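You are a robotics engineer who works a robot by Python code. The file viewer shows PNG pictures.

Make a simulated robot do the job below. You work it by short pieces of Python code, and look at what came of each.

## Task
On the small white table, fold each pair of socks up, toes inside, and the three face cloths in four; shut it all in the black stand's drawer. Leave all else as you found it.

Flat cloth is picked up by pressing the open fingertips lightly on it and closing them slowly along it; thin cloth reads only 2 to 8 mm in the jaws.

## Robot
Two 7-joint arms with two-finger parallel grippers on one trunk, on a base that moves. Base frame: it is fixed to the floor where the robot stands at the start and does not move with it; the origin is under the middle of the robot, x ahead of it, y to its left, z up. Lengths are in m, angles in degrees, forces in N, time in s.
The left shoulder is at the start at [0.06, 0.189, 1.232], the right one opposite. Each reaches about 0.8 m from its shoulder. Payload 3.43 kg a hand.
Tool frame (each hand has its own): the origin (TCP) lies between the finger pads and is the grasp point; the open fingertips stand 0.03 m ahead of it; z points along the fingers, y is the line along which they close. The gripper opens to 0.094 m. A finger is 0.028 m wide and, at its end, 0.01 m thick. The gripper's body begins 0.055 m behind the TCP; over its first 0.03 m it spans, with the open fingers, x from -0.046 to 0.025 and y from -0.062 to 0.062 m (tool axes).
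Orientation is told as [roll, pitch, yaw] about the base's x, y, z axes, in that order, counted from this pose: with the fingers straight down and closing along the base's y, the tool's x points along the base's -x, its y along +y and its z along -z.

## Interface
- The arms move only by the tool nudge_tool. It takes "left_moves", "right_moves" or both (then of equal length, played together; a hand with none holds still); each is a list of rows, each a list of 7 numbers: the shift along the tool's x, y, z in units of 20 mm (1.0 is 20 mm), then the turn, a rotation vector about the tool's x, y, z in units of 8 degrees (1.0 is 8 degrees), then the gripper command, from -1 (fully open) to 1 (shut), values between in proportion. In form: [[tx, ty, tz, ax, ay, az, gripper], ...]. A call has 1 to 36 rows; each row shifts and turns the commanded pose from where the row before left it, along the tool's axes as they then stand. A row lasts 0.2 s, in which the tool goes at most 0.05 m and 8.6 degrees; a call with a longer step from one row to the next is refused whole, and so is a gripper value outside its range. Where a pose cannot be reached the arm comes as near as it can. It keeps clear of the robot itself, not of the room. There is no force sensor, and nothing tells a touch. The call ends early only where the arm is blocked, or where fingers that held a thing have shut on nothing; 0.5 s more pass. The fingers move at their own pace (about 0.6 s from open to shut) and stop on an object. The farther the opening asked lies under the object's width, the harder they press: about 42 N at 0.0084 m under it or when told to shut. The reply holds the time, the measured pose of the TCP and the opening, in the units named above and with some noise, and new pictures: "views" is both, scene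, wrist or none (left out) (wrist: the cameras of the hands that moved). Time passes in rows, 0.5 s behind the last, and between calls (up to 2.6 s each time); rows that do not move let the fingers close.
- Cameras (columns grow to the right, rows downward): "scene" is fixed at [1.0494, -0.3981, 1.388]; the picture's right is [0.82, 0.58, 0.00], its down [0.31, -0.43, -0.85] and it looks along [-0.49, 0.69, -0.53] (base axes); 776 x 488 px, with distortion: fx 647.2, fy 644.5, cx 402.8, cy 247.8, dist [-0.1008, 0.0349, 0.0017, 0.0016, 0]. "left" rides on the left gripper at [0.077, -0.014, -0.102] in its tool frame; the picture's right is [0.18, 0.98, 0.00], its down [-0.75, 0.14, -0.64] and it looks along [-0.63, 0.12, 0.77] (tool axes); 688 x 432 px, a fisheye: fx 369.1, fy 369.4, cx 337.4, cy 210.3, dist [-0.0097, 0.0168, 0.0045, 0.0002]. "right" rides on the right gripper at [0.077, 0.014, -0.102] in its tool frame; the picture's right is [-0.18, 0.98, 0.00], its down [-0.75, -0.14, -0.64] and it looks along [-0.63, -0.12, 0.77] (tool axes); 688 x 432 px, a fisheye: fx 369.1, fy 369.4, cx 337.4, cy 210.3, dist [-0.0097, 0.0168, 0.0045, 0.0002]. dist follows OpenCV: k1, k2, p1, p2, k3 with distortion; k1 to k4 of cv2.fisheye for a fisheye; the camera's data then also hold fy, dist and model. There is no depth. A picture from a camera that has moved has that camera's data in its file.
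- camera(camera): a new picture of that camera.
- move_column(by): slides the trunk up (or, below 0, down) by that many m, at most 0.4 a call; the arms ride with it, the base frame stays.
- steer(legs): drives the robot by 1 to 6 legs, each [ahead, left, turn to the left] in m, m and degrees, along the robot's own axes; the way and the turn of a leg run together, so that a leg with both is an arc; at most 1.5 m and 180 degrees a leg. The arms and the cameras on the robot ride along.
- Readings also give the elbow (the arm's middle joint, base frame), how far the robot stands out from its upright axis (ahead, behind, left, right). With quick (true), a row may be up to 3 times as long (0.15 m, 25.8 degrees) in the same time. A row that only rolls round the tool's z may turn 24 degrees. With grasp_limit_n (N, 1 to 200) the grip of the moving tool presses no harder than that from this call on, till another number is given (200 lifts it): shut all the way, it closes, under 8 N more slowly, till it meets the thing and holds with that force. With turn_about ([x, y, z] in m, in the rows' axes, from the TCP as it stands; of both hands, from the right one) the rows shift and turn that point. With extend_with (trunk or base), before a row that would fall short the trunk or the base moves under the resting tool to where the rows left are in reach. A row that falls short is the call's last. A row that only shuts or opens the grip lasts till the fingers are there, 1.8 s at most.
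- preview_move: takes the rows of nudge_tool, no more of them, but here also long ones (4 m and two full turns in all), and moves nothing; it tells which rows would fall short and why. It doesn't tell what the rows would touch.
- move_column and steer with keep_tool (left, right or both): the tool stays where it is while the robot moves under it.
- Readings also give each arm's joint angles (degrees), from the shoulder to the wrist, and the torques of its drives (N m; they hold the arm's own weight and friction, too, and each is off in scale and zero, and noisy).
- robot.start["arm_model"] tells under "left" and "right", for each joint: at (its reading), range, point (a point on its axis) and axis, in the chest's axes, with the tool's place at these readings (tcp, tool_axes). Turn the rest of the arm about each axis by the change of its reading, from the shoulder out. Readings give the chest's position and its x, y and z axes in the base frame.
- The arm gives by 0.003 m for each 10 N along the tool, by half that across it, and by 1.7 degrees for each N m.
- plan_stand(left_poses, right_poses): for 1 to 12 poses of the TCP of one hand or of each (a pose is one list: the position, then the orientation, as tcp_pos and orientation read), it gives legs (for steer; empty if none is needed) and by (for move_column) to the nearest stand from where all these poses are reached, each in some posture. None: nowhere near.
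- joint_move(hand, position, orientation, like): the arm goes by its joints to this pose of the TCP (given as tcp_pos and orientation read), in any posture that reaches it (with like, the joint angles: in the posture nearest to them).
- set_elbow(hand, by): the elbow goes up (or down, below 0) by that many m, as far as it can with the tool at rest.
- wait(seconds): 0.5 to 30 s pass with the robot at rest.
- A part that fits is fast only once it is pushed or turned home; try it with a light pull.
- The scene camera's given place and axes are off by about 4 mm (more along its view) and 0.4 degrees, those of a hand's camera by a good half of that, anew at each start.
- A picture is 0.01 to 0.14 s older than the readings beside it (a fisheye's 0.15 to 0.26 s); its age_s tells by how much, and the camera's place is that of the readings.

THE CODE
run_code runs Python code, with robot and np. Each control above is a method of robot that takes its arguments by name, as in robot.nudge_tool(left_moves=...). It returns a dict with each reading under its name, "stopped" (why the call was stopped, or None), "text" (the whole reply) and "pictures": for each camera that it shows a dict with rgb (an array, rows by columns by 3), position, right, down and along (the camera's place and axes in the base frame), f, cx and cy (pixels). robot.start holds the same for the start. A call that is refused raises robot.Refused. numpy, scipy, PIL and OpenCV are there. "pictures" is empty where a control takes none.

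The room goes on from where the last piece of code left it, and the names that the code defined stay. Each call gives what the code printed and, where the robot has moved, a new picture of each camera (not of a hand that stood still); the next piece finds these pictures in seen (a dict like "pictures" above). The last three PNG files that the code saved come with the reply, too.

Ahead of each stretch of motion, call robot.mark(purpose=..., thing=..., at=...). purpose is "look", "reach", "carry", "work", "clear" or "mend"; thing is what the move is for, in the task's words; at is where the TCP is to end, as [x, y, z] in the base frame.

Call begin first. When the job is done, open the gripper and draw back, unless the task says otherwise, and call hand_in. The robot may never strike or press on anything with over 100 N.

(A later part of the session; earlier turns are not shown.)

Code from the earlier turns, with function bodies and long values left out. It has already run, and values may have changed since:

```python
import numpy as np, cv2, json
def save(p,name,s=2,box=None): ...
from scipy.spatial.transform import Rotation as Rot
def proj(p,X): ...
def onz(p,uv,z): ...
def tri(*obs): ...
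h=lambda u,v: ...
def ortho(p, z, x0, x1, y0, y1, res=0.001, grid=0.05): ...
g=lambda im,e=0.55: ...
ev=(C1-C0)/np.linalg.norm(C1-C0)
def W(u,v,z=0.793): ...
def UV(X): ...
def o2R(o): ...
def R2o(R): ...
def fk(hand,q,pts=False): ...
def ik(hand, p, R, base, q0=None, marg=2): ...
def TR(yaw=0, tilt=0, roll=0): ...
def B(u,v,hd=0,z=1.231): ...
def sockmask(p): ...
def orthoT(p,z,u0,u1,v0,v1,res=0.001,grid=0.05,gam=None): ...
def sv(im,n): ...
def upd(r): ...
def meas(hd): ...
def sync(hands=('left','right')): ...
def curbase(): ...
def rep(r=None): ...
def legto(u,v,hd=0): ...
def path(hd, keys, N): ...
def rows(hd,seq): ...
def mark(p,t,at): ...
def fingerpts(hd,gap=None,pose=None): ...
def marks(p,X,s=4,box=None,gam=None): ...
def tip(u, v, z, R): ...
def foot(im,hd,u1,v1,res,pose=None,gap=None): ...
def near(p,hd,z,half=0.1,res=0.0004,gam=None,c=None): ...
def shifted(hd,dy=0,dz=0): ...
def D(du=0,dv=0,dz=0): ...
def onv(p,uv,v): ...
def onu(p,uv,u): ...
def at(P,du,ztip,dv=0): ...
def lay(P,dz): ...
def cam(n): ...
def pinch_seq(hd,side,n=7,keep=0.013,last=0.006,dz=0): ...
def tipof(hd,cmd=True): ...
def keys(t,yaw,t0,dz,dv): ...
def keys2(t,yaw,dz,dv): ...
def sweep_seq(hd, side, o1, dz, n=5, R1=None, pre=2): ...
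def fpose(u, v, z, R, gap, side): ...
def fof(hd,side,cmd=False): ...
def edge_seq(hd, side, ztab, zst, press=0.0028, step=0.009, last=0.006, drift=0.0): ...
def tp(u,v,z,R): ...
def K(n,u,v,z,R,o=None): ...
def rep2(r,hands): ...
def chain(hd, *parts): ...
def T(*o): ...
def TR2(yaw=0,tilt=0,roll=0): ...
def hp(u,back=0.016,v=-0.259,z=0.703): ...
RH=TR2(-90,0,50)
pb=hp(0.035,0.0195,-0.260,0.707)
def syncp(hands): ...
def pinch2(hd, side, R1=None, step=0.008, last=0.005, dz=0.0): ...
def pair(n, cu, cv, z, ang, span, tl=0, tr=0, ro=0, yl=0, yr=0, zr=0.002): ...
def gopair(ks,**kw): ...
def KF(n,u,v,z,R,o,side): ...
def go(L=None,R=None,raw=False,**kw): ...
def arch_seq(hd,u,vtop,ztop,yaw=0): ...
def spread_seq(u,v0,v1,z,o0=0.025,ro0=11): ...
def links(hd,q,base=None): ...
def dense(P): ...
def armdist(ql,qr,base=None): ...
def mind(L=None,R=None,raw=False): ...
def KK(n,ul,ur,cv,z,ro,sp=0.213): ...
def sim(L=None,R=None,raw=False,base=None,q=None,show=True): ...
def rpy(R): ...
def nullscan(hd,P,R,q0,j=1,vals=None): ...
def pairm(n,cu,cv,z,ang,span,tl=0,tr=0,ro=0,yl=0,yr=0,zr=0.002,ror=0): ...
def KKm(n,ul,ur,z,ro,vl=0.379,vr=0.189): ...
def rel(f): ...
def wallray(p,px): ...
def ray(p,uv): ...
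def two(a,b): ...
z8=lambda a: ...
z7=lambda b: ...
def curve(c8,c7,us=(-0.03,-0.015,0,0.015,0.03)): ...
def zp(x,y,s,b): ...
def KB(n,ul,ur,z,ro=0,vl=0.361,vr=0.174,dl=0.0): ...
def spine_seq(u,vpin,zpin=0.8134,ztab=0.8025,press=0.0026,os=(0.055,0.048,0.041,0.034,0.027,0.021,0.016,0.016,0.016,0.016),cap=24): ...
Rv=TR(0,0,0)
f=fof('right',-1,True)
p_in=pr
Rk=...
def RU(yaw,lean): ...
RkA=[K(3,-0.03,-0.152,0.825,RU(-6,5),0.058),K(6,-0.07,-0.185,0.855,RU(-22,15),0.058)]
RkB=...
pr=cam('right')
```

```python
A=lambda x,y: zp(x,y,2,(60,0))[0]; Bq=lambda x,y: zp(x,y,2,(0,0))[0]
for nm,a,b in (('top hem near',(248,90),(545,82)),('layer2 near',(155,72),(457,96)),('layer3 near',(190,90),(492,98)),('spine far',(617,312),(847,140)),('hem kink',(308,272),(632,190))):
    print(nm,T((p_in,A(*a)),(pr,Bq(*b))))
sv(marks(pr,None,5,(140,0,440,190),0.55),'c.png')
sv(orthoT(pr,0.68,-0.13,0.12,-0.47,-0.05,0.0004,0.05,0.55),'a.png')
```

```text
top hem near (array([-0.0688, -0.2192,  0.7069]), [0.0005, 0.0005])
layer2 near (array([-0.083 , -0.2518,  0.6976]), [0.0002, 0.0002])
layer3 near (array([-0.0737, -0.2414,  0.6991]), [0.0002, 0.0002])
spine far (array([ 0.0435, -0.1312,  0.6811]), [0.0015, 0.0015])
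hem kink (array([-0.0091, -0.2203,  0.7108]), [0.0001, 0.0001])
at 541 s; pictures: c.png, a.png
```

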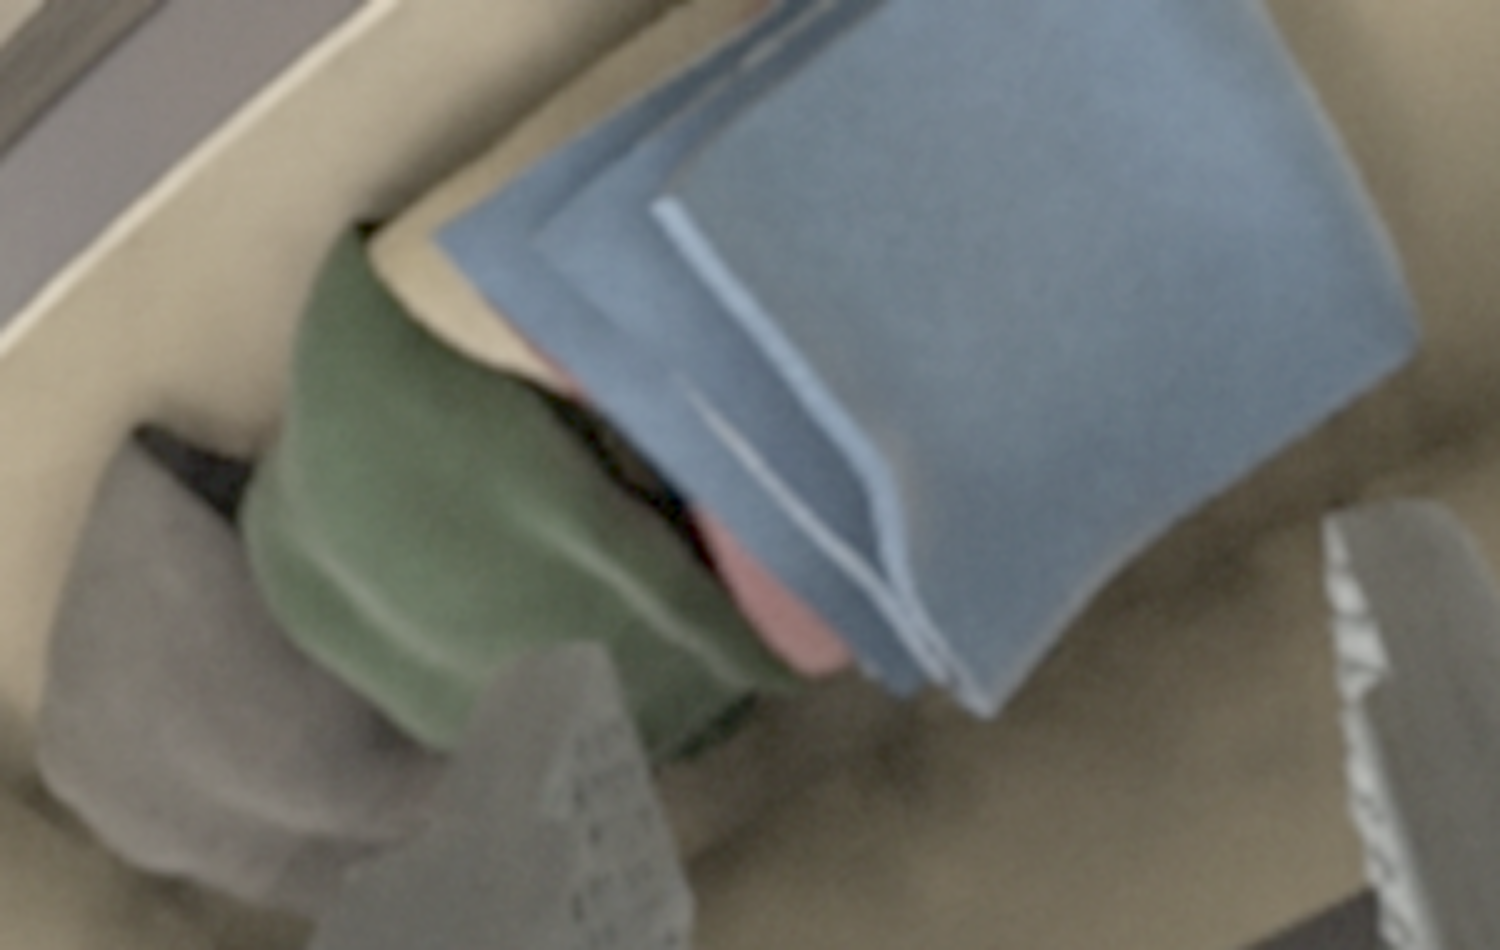

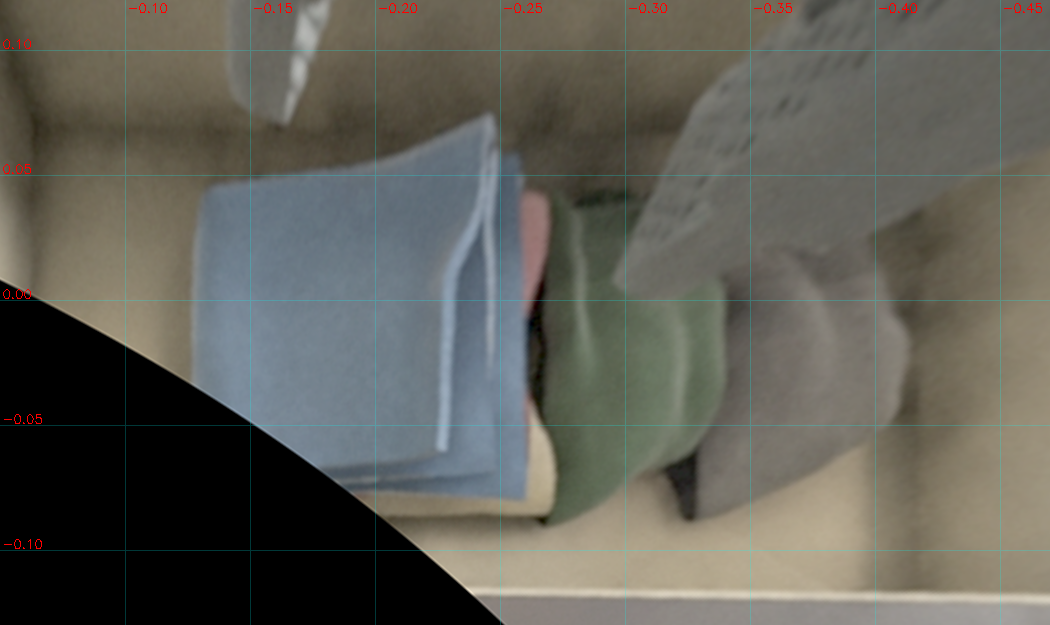

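```python
Rk=[(k[0]-6,)+tuple(k[1:]) for k in RkB]
r=go(R=Rk)
pr=cam('right')
bar=np.array([W(-0.176,v,0.707) for v in np.linspace(-0.31,-0.2,12)])
sv(marks(pr,bar,2,(0,0,688,300),0.55),'c.png')
```

```text
right tip [-0.2068 -0.2548  0.7306] err [-0.2  0.1 -2.2] 0.2 gap 0.0279 q [123, 108, -10, 75, -128, -54, 98] tq [-0.98, -12.5, -6.94, -1.42] cz 1.252
at 545 s; pictures: scene, right, c.png
```

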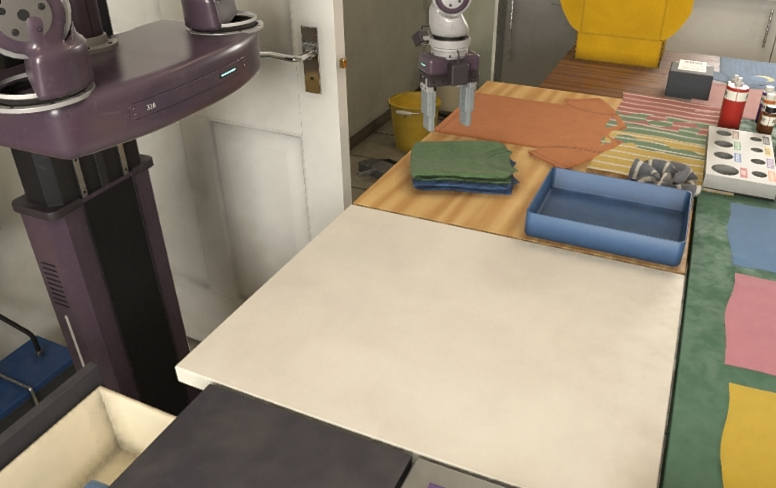

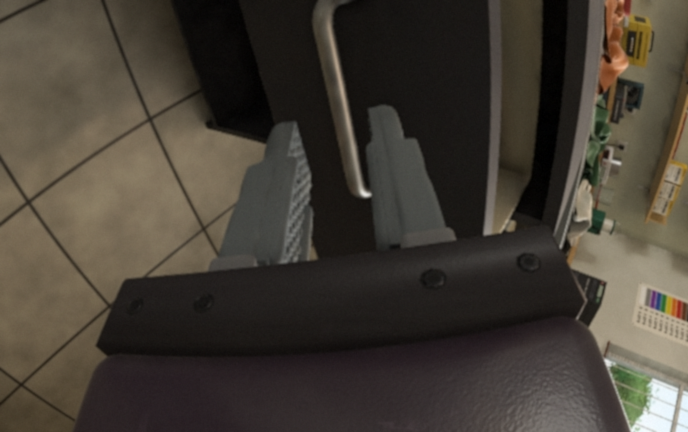

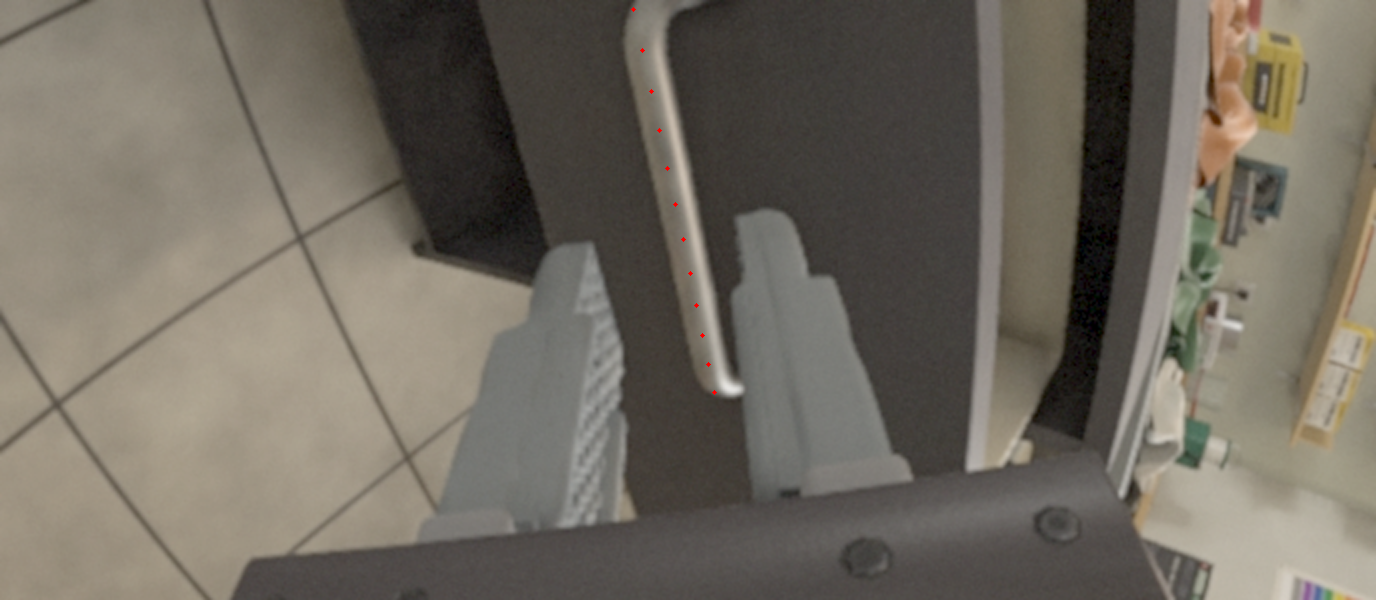

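```python
P1=hp(-0.1758,0.0195,-0.255,0.7085)
r=go(R=[(5,P1,RH,0.026),(6,P1,RH,0.0),(8,P1,RH,0.0)])
pr=cam('right'); sv(marks(pr,None,2,(0,0,688,300),0.55),'c.png')
Rk=[(2,hp(-0.166,0.0195,-0.2552,0.7085),RH,0),(12,hp(0.005,0.0195,-0.2593,0.7085),RH,0),(16,hp(0.031,0.0195,-0.26,0.7085),RH,0)]
sim(R=Rk); _=go(R=Rk,dry=True)
```

```text
right tip [-0.1675 -0.2551  0.7008] err [ 0.1 -0.2 -1. ] 0.3 gap 0.0086 q [118, 113, -9, 70, -122, -53, 96] tq [-0.72, -11.1, -6.19, -1.23] cz 1.252
1 (0.378, array([-0.183,  0.431,  1.253]), array([-0.185,  0.053,  1.252])) [ 24  30  33  92   0  24 -69] [ 117  112   -8   72 -120  -52   95]
3 (0.378, array([-0.183,  0.431,  1.253]), array([-0.185,  0.053,  1.252])) [ 24  30  33  92   0  24 -69] [ 115  112   -8   73 -117  -51   93]
5 (0.378, array([-0.183,  0.431,  1.253]), array([-0.185,  0.053,  1.252])) [ 24  30  33  92   0  24 -69] [ 110  111   -7   76 -110  -50   90]
7 (0.378, array([-0.183,  0.431,  1.253]), array([-0.185,  0.053,  1.252])) [ 24  30  33  92   0  24 -69] [ 103  110   -6   78 -101  -50   87]
9 (0.378, array([-0.183,  0.431,  1.253]), array([-0.185,  0.053,  1.252])) [ 24  30  33  92   0  24 -69] [ 95 110  -5  79 -92 -50  86]
11 (0.378, array([-0.183,  0.431,  1.253]), array([-0.185,  0.053,  1.252])) [ 24  30  33  92   0  24 -69] [ 89 110  -5  79 -86 -50  85]
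13 (0.378, array([-0.183,  0.431,  1.253]), array([-0.185,  0.053,  1.252])) [ 24  30  33  92   0  24 -69] [ 85 110  -5  78 -83 -50  86]
15 (0.378, array([-0.183,  0.431,  1.253]), array([-0.185,  0.053,  1.252])) [ 24  30  33  92   0  24 -69] [ 83 110  -5  78 -81 -50  86]
16 (0.378, array([-0.183,  0.431,  1.253]), array([-0.185,  0.053,  1.252])) [ 24  30  33  92   0  24 -69] [ 82 110  -5  78 -80 -50  86]
right_moves 16 max step 0.0217 0.0
every row is in reach
at 547 s; pictures: scene, right, c.png
```

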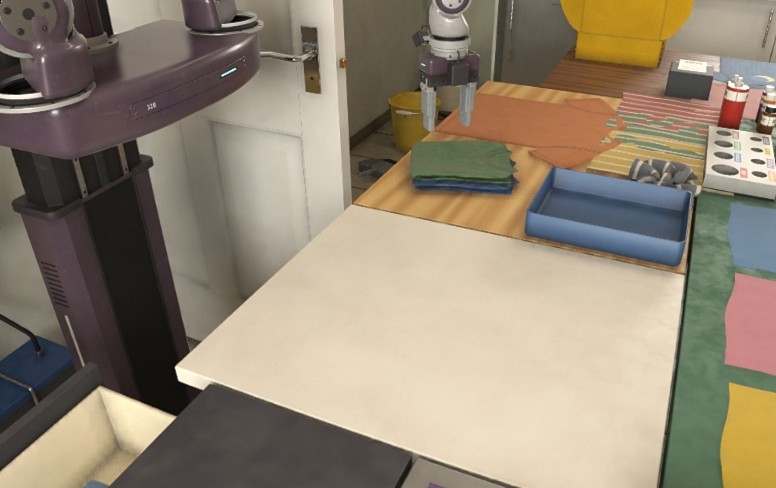

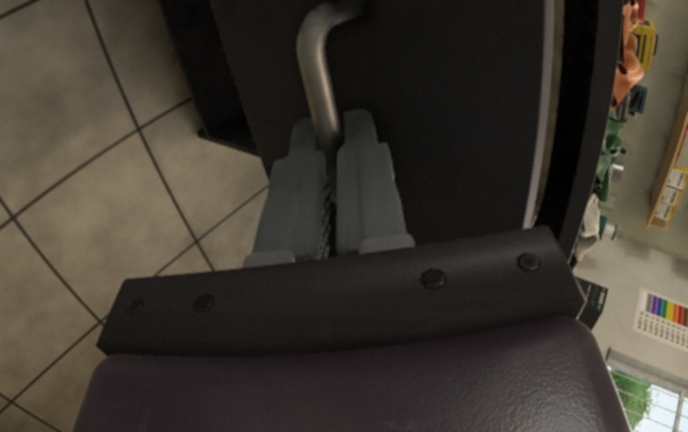

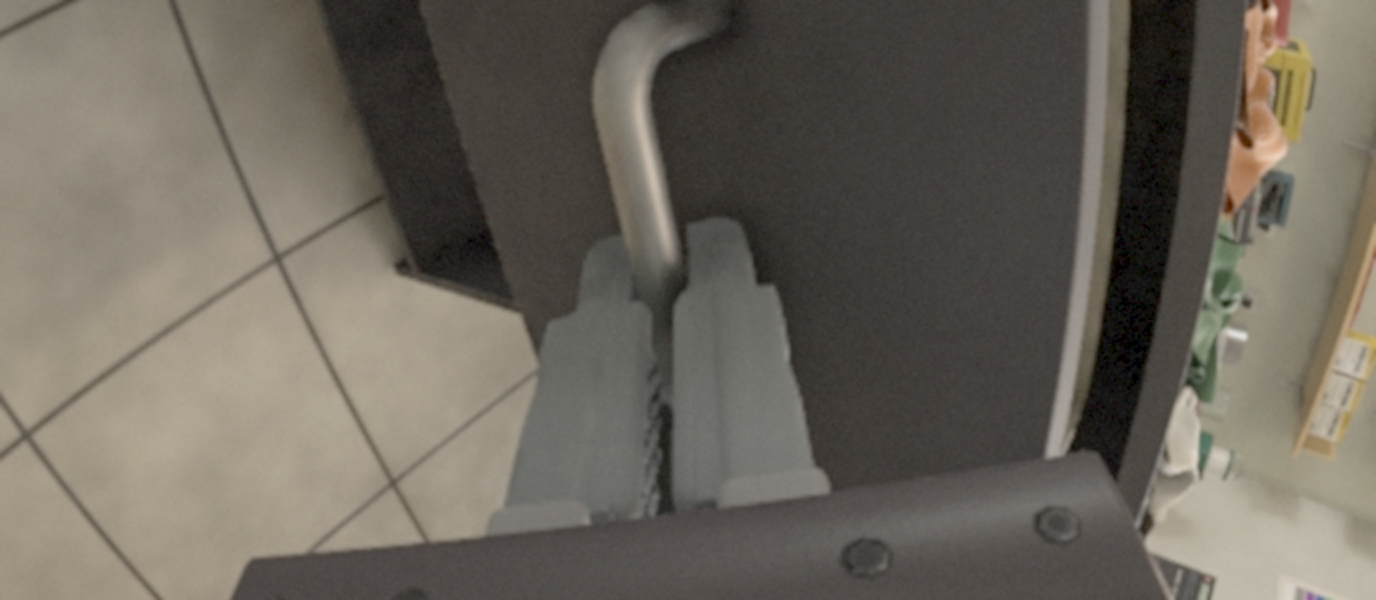

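```python
Rk=[(3,hp(-0.16,0.0195,-0.2553,0.7085),RH,0),(14,hp(0.005,0.0195,-0.2593,0.7085),RH,0),(19,hp(0.032,0.0195,-0.26,0.7085),RH,0)]
mark('work','drawer of the black stand',pb)
r=go(R=Rk)
pr=cam('right'); ps=cam('scene')
sv(marks(pr,None,2,(0,0,688,300),0.55),'c.png')
sv(marks(ps,None,4,(0,330,300,488),0.6),'a.png')
```

```text
right tip [ 0.0393 -0.2591  0.7009] err [-0.8  1.  -0.8] 0.3 gap 0.0086 q [82, 108, -2, 76, -80, -50, 86] tq [-1.16, -12.23, -6.76, -1.73] cz 1.2521
at 552 s; pictures: scene, right, c.png, a.png
```

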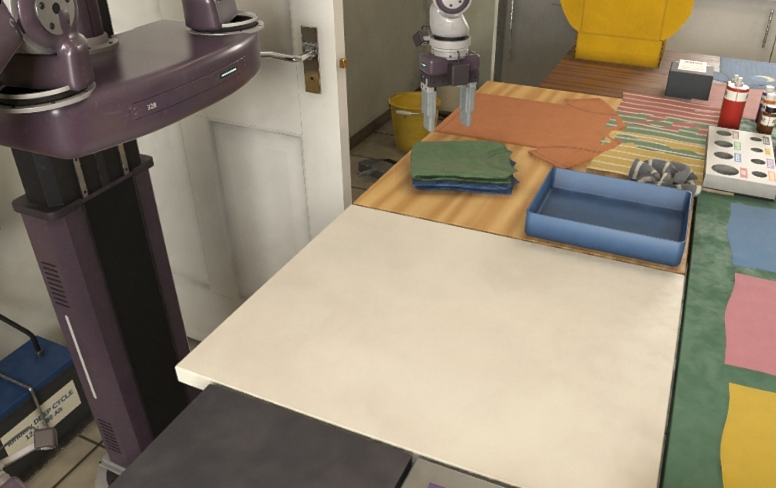

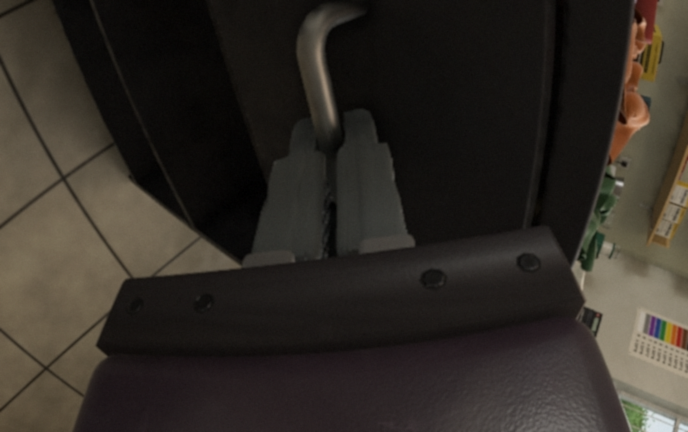

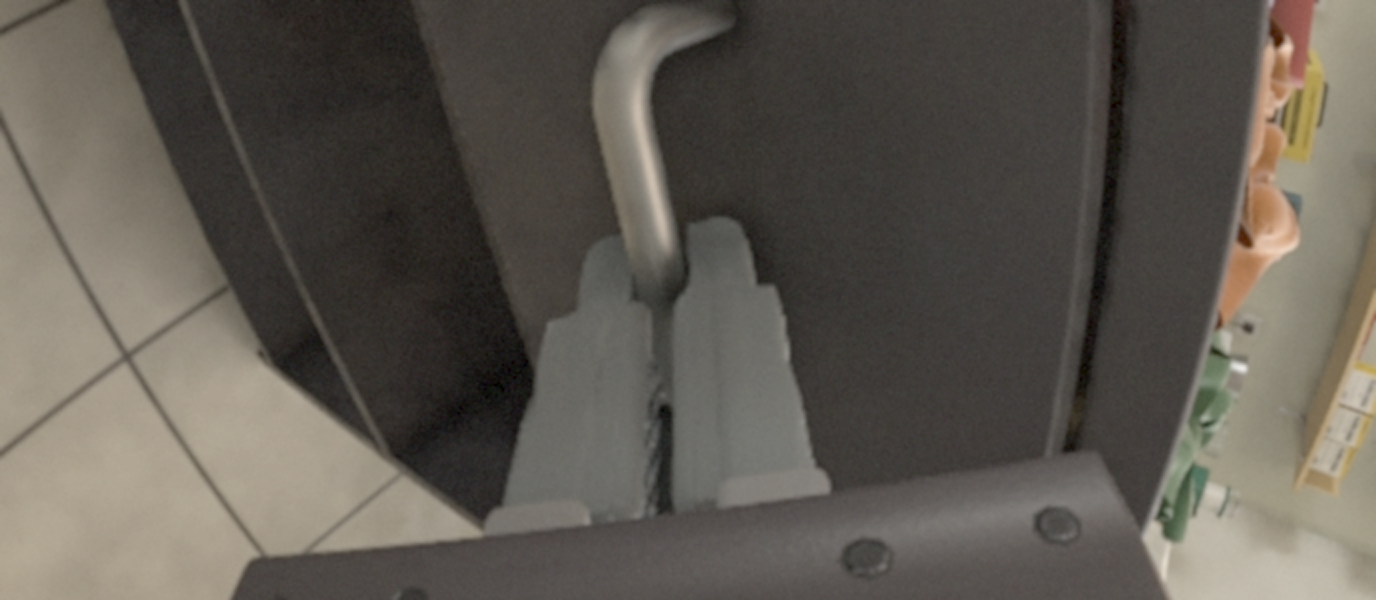

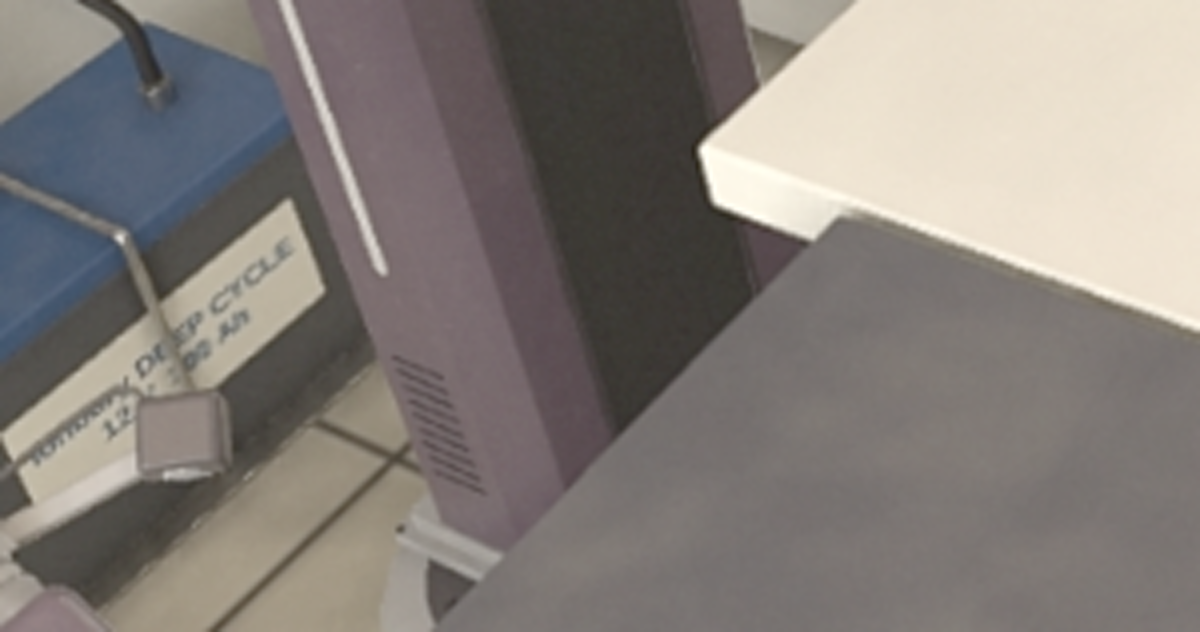

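```python
r=go(R=[(3,hp(0.038,0.0195,-0.2598,0.7085),RH,0)])
pr2=cam('right')
sv(np.vstack([marks(pr,None,2,(250,0,688,240),0.5),marks(pr2,None,2,(250,0,688,240),0.5)]),'c.png')
```

```text
right tip [ 0.0444 -0.2593  0.7008] err [-1.7  0.6 -0.9] 0.1 gap 0.0086 q [81, 108, -2, 76, -79, -50, 87] tq [-2.68, -11.95, -6.8, -1.75] cz 1.2521
at 552 s; pictures: scene, right, c.png
```

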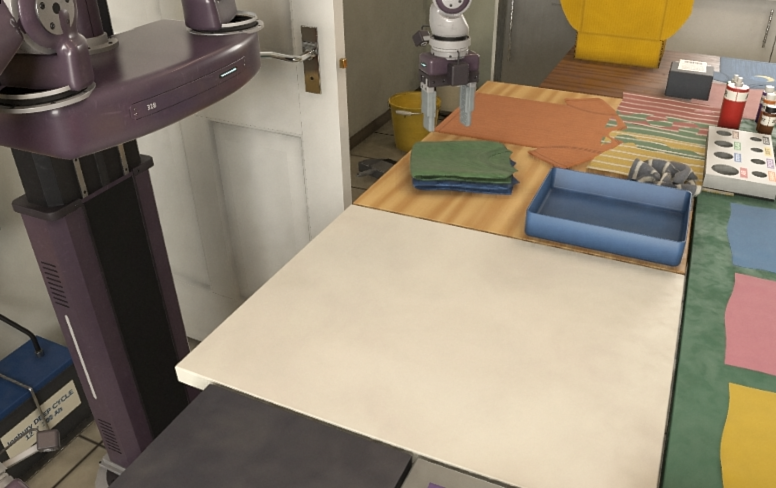

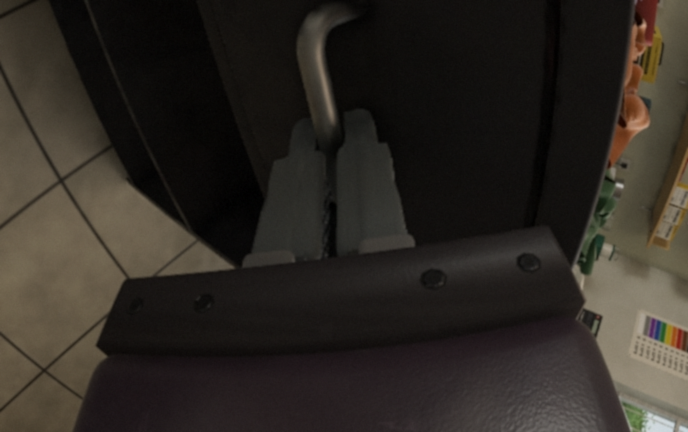

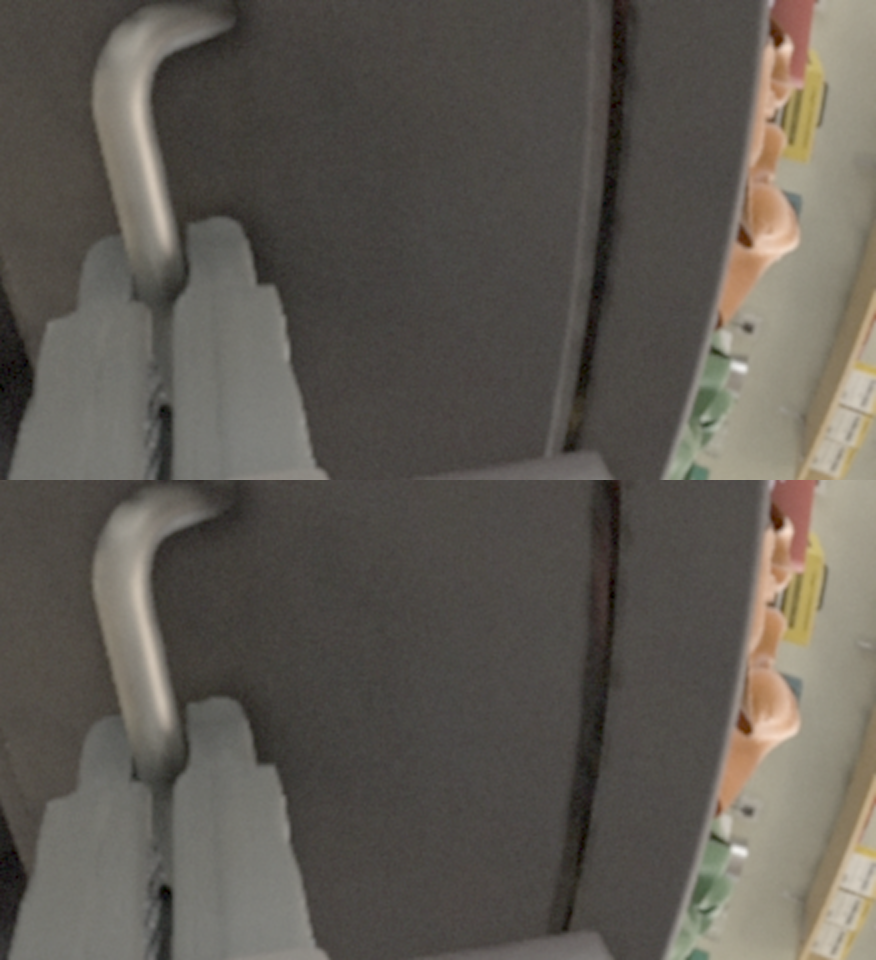

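```python
r=go(R=[(2,hp(0.0402,0.0195,-0.2598,0.7085),RH,0)])
pr3=cam('right')
sv(np.vstack([marks(pr2,None,2,(250,0,688,240),0.5),marks(pr3,None,2,(250,0,688,240),0.5)]),'c.png')
```

```text
right tip [ 0.0444 -0.2593  0.7008] err [-3.9  0.6 -0.9] 0.1 gap 0.0086 q [81, 108, -2, 76, -79, -50, 87] tq [-4.2, -13.04, -7.53, -2.72] cz 1.252
at 553 s; pictures: scene, c.png
```

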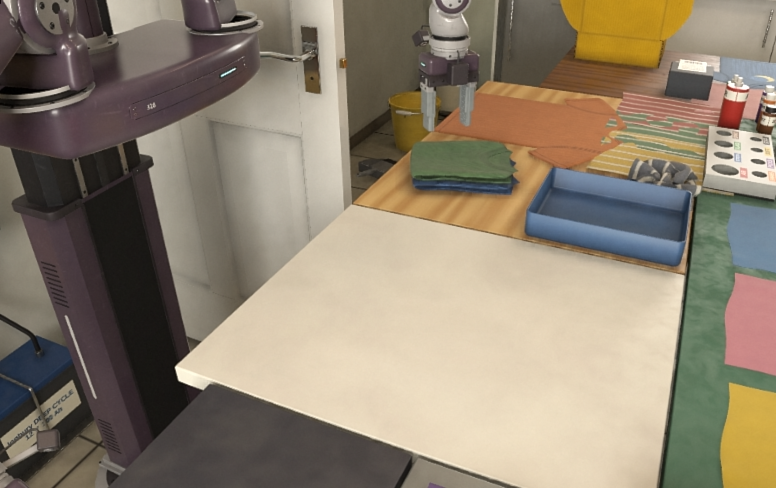

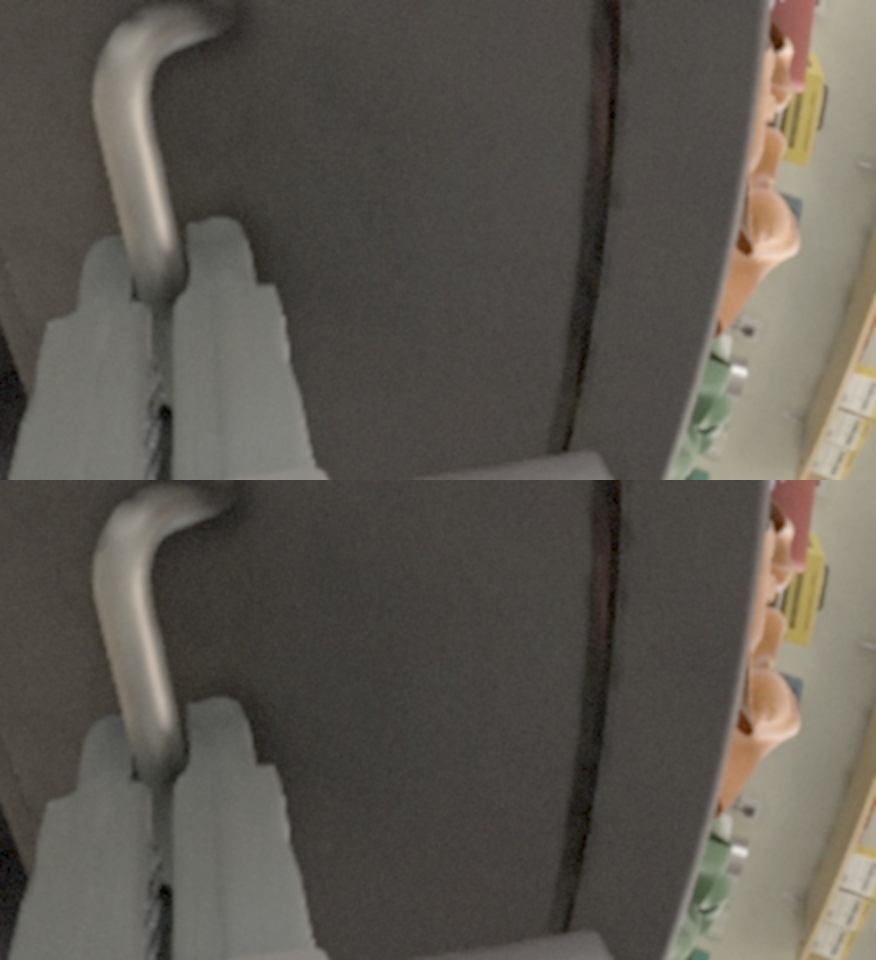

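```python
Pz=hp(0.037,0.0195,-0.2596,0.7085)
Rk=[(1,Pz,RH,0.0),(2,Pz,RH,0.026),(3,Pz,RH,0.026),(7,hp(0.037,0.07,-0.2596,0.7085),RH,0.028),K(16,-0.075,-0.25,0.83,RU(-85,42),0.094)]
Lk=[(3,None,None,0.062),K(16,0.08,0.48,1.0,TR(-30),0.094)]
o,q=sim(Lk,Rk,show=False); print(min(o),q)
mark('clear','drawer of the black stand',Rk[-1][1])
r=go(Lk,Rk)
pr=cam('right'); ps=cam('scene')
sv(marks(pr,None,2,None,0.5),'c.png')
p0=robot.start['pictures']['scene']
sv(np.vstack([p0['rgb'],ps['rgb']]),'a.png')
```

```text
0.378 {'left': array([ 10.9,   8.9,  39.9, 116.8,   0.2,  14.5, -40.8]), 'right': array([ 98.6,  77.9,   2.6, 109. , -88.1, -41.3,  70.5])}
left tip [0.0789 0.4779 1.0005] err [-1.1 -2.1  0.5] 0.2 gap 0.0916 q [10, 8, 40, 118, 0, 14, -40] tq [-0.67, -7.74, -4.03, -2.96] cz 1.2521
right tip [-0.0753 -0.2505  0.8275] err [-0.3 -0.7 -1.9] 0.4 gap 0.0937 q [99, 78, 4, 107, -90, -41, 72] tq [-0.71, -12.08, -6.14, -0.12] cz 1.2521
at 558 s; pictures: scene, right, left, c.png, a.png
```

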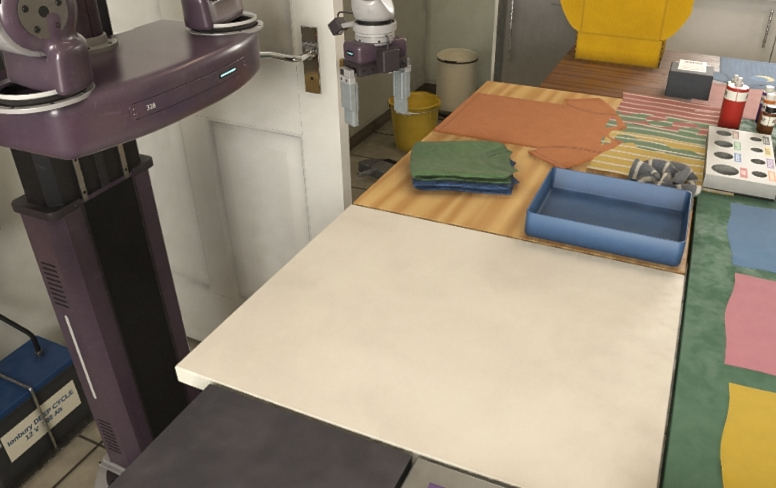

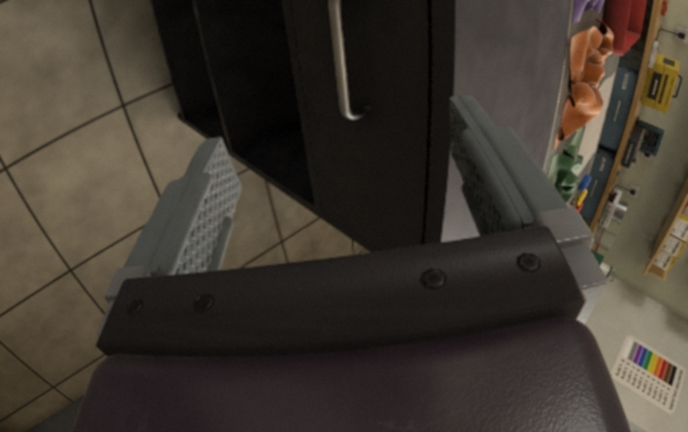

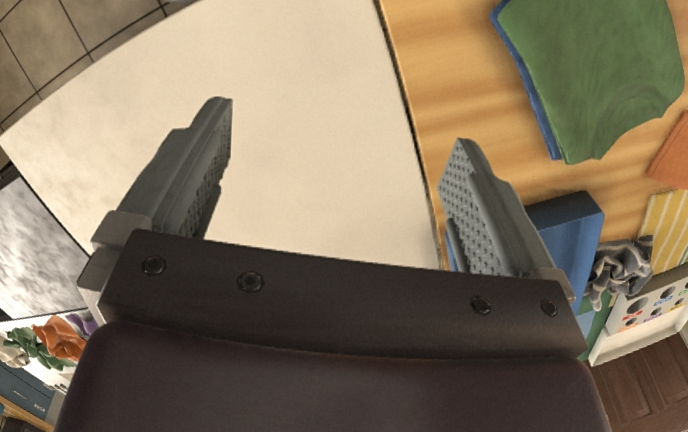

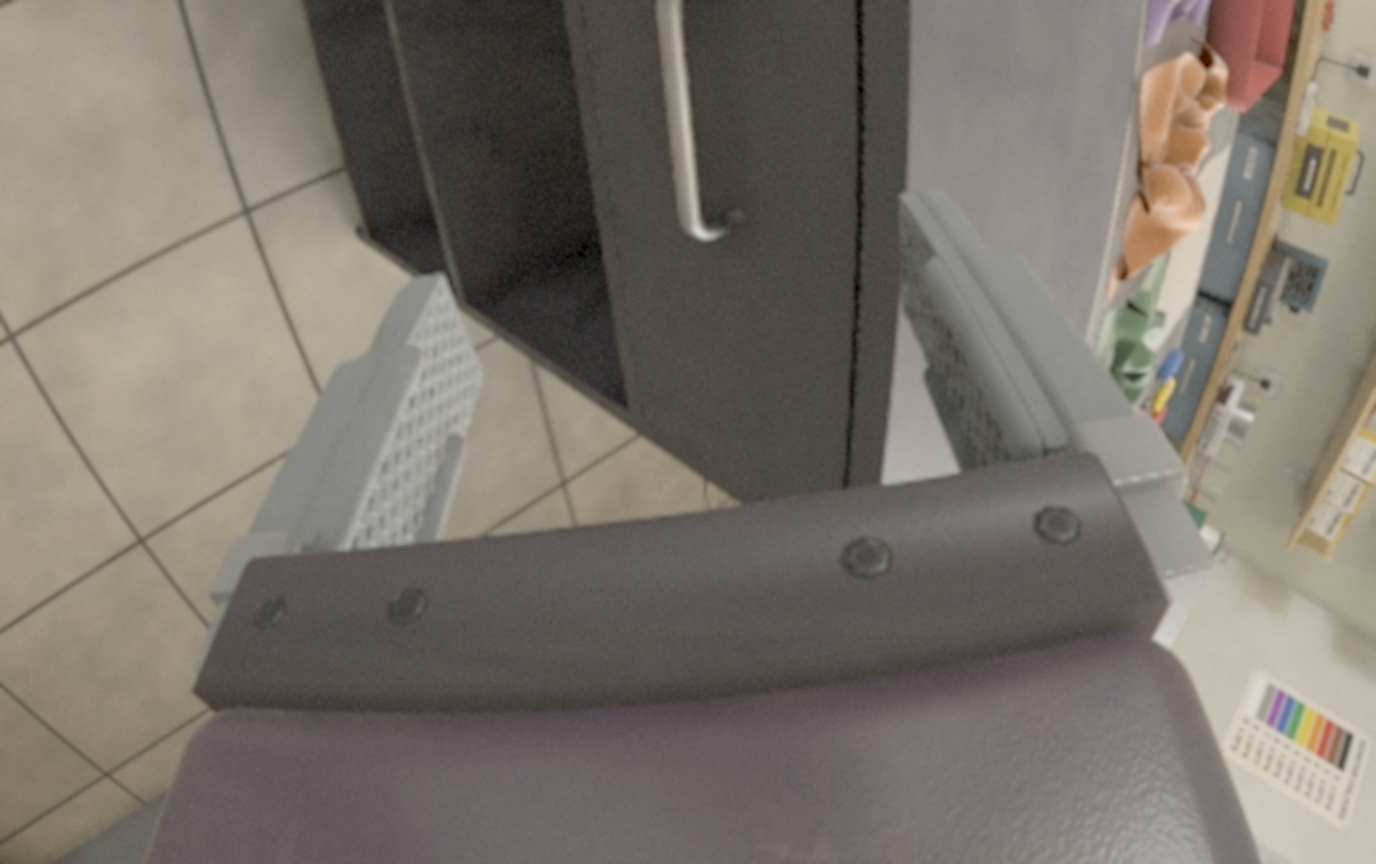

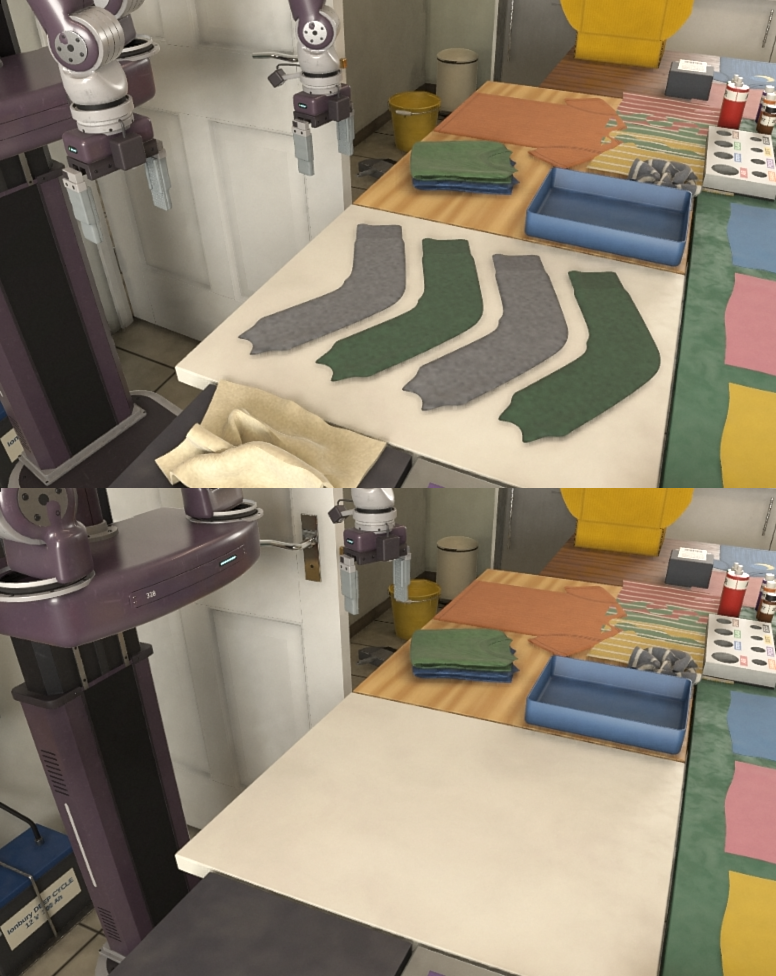

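Request:
hand_in()

```text
Handed in.
```

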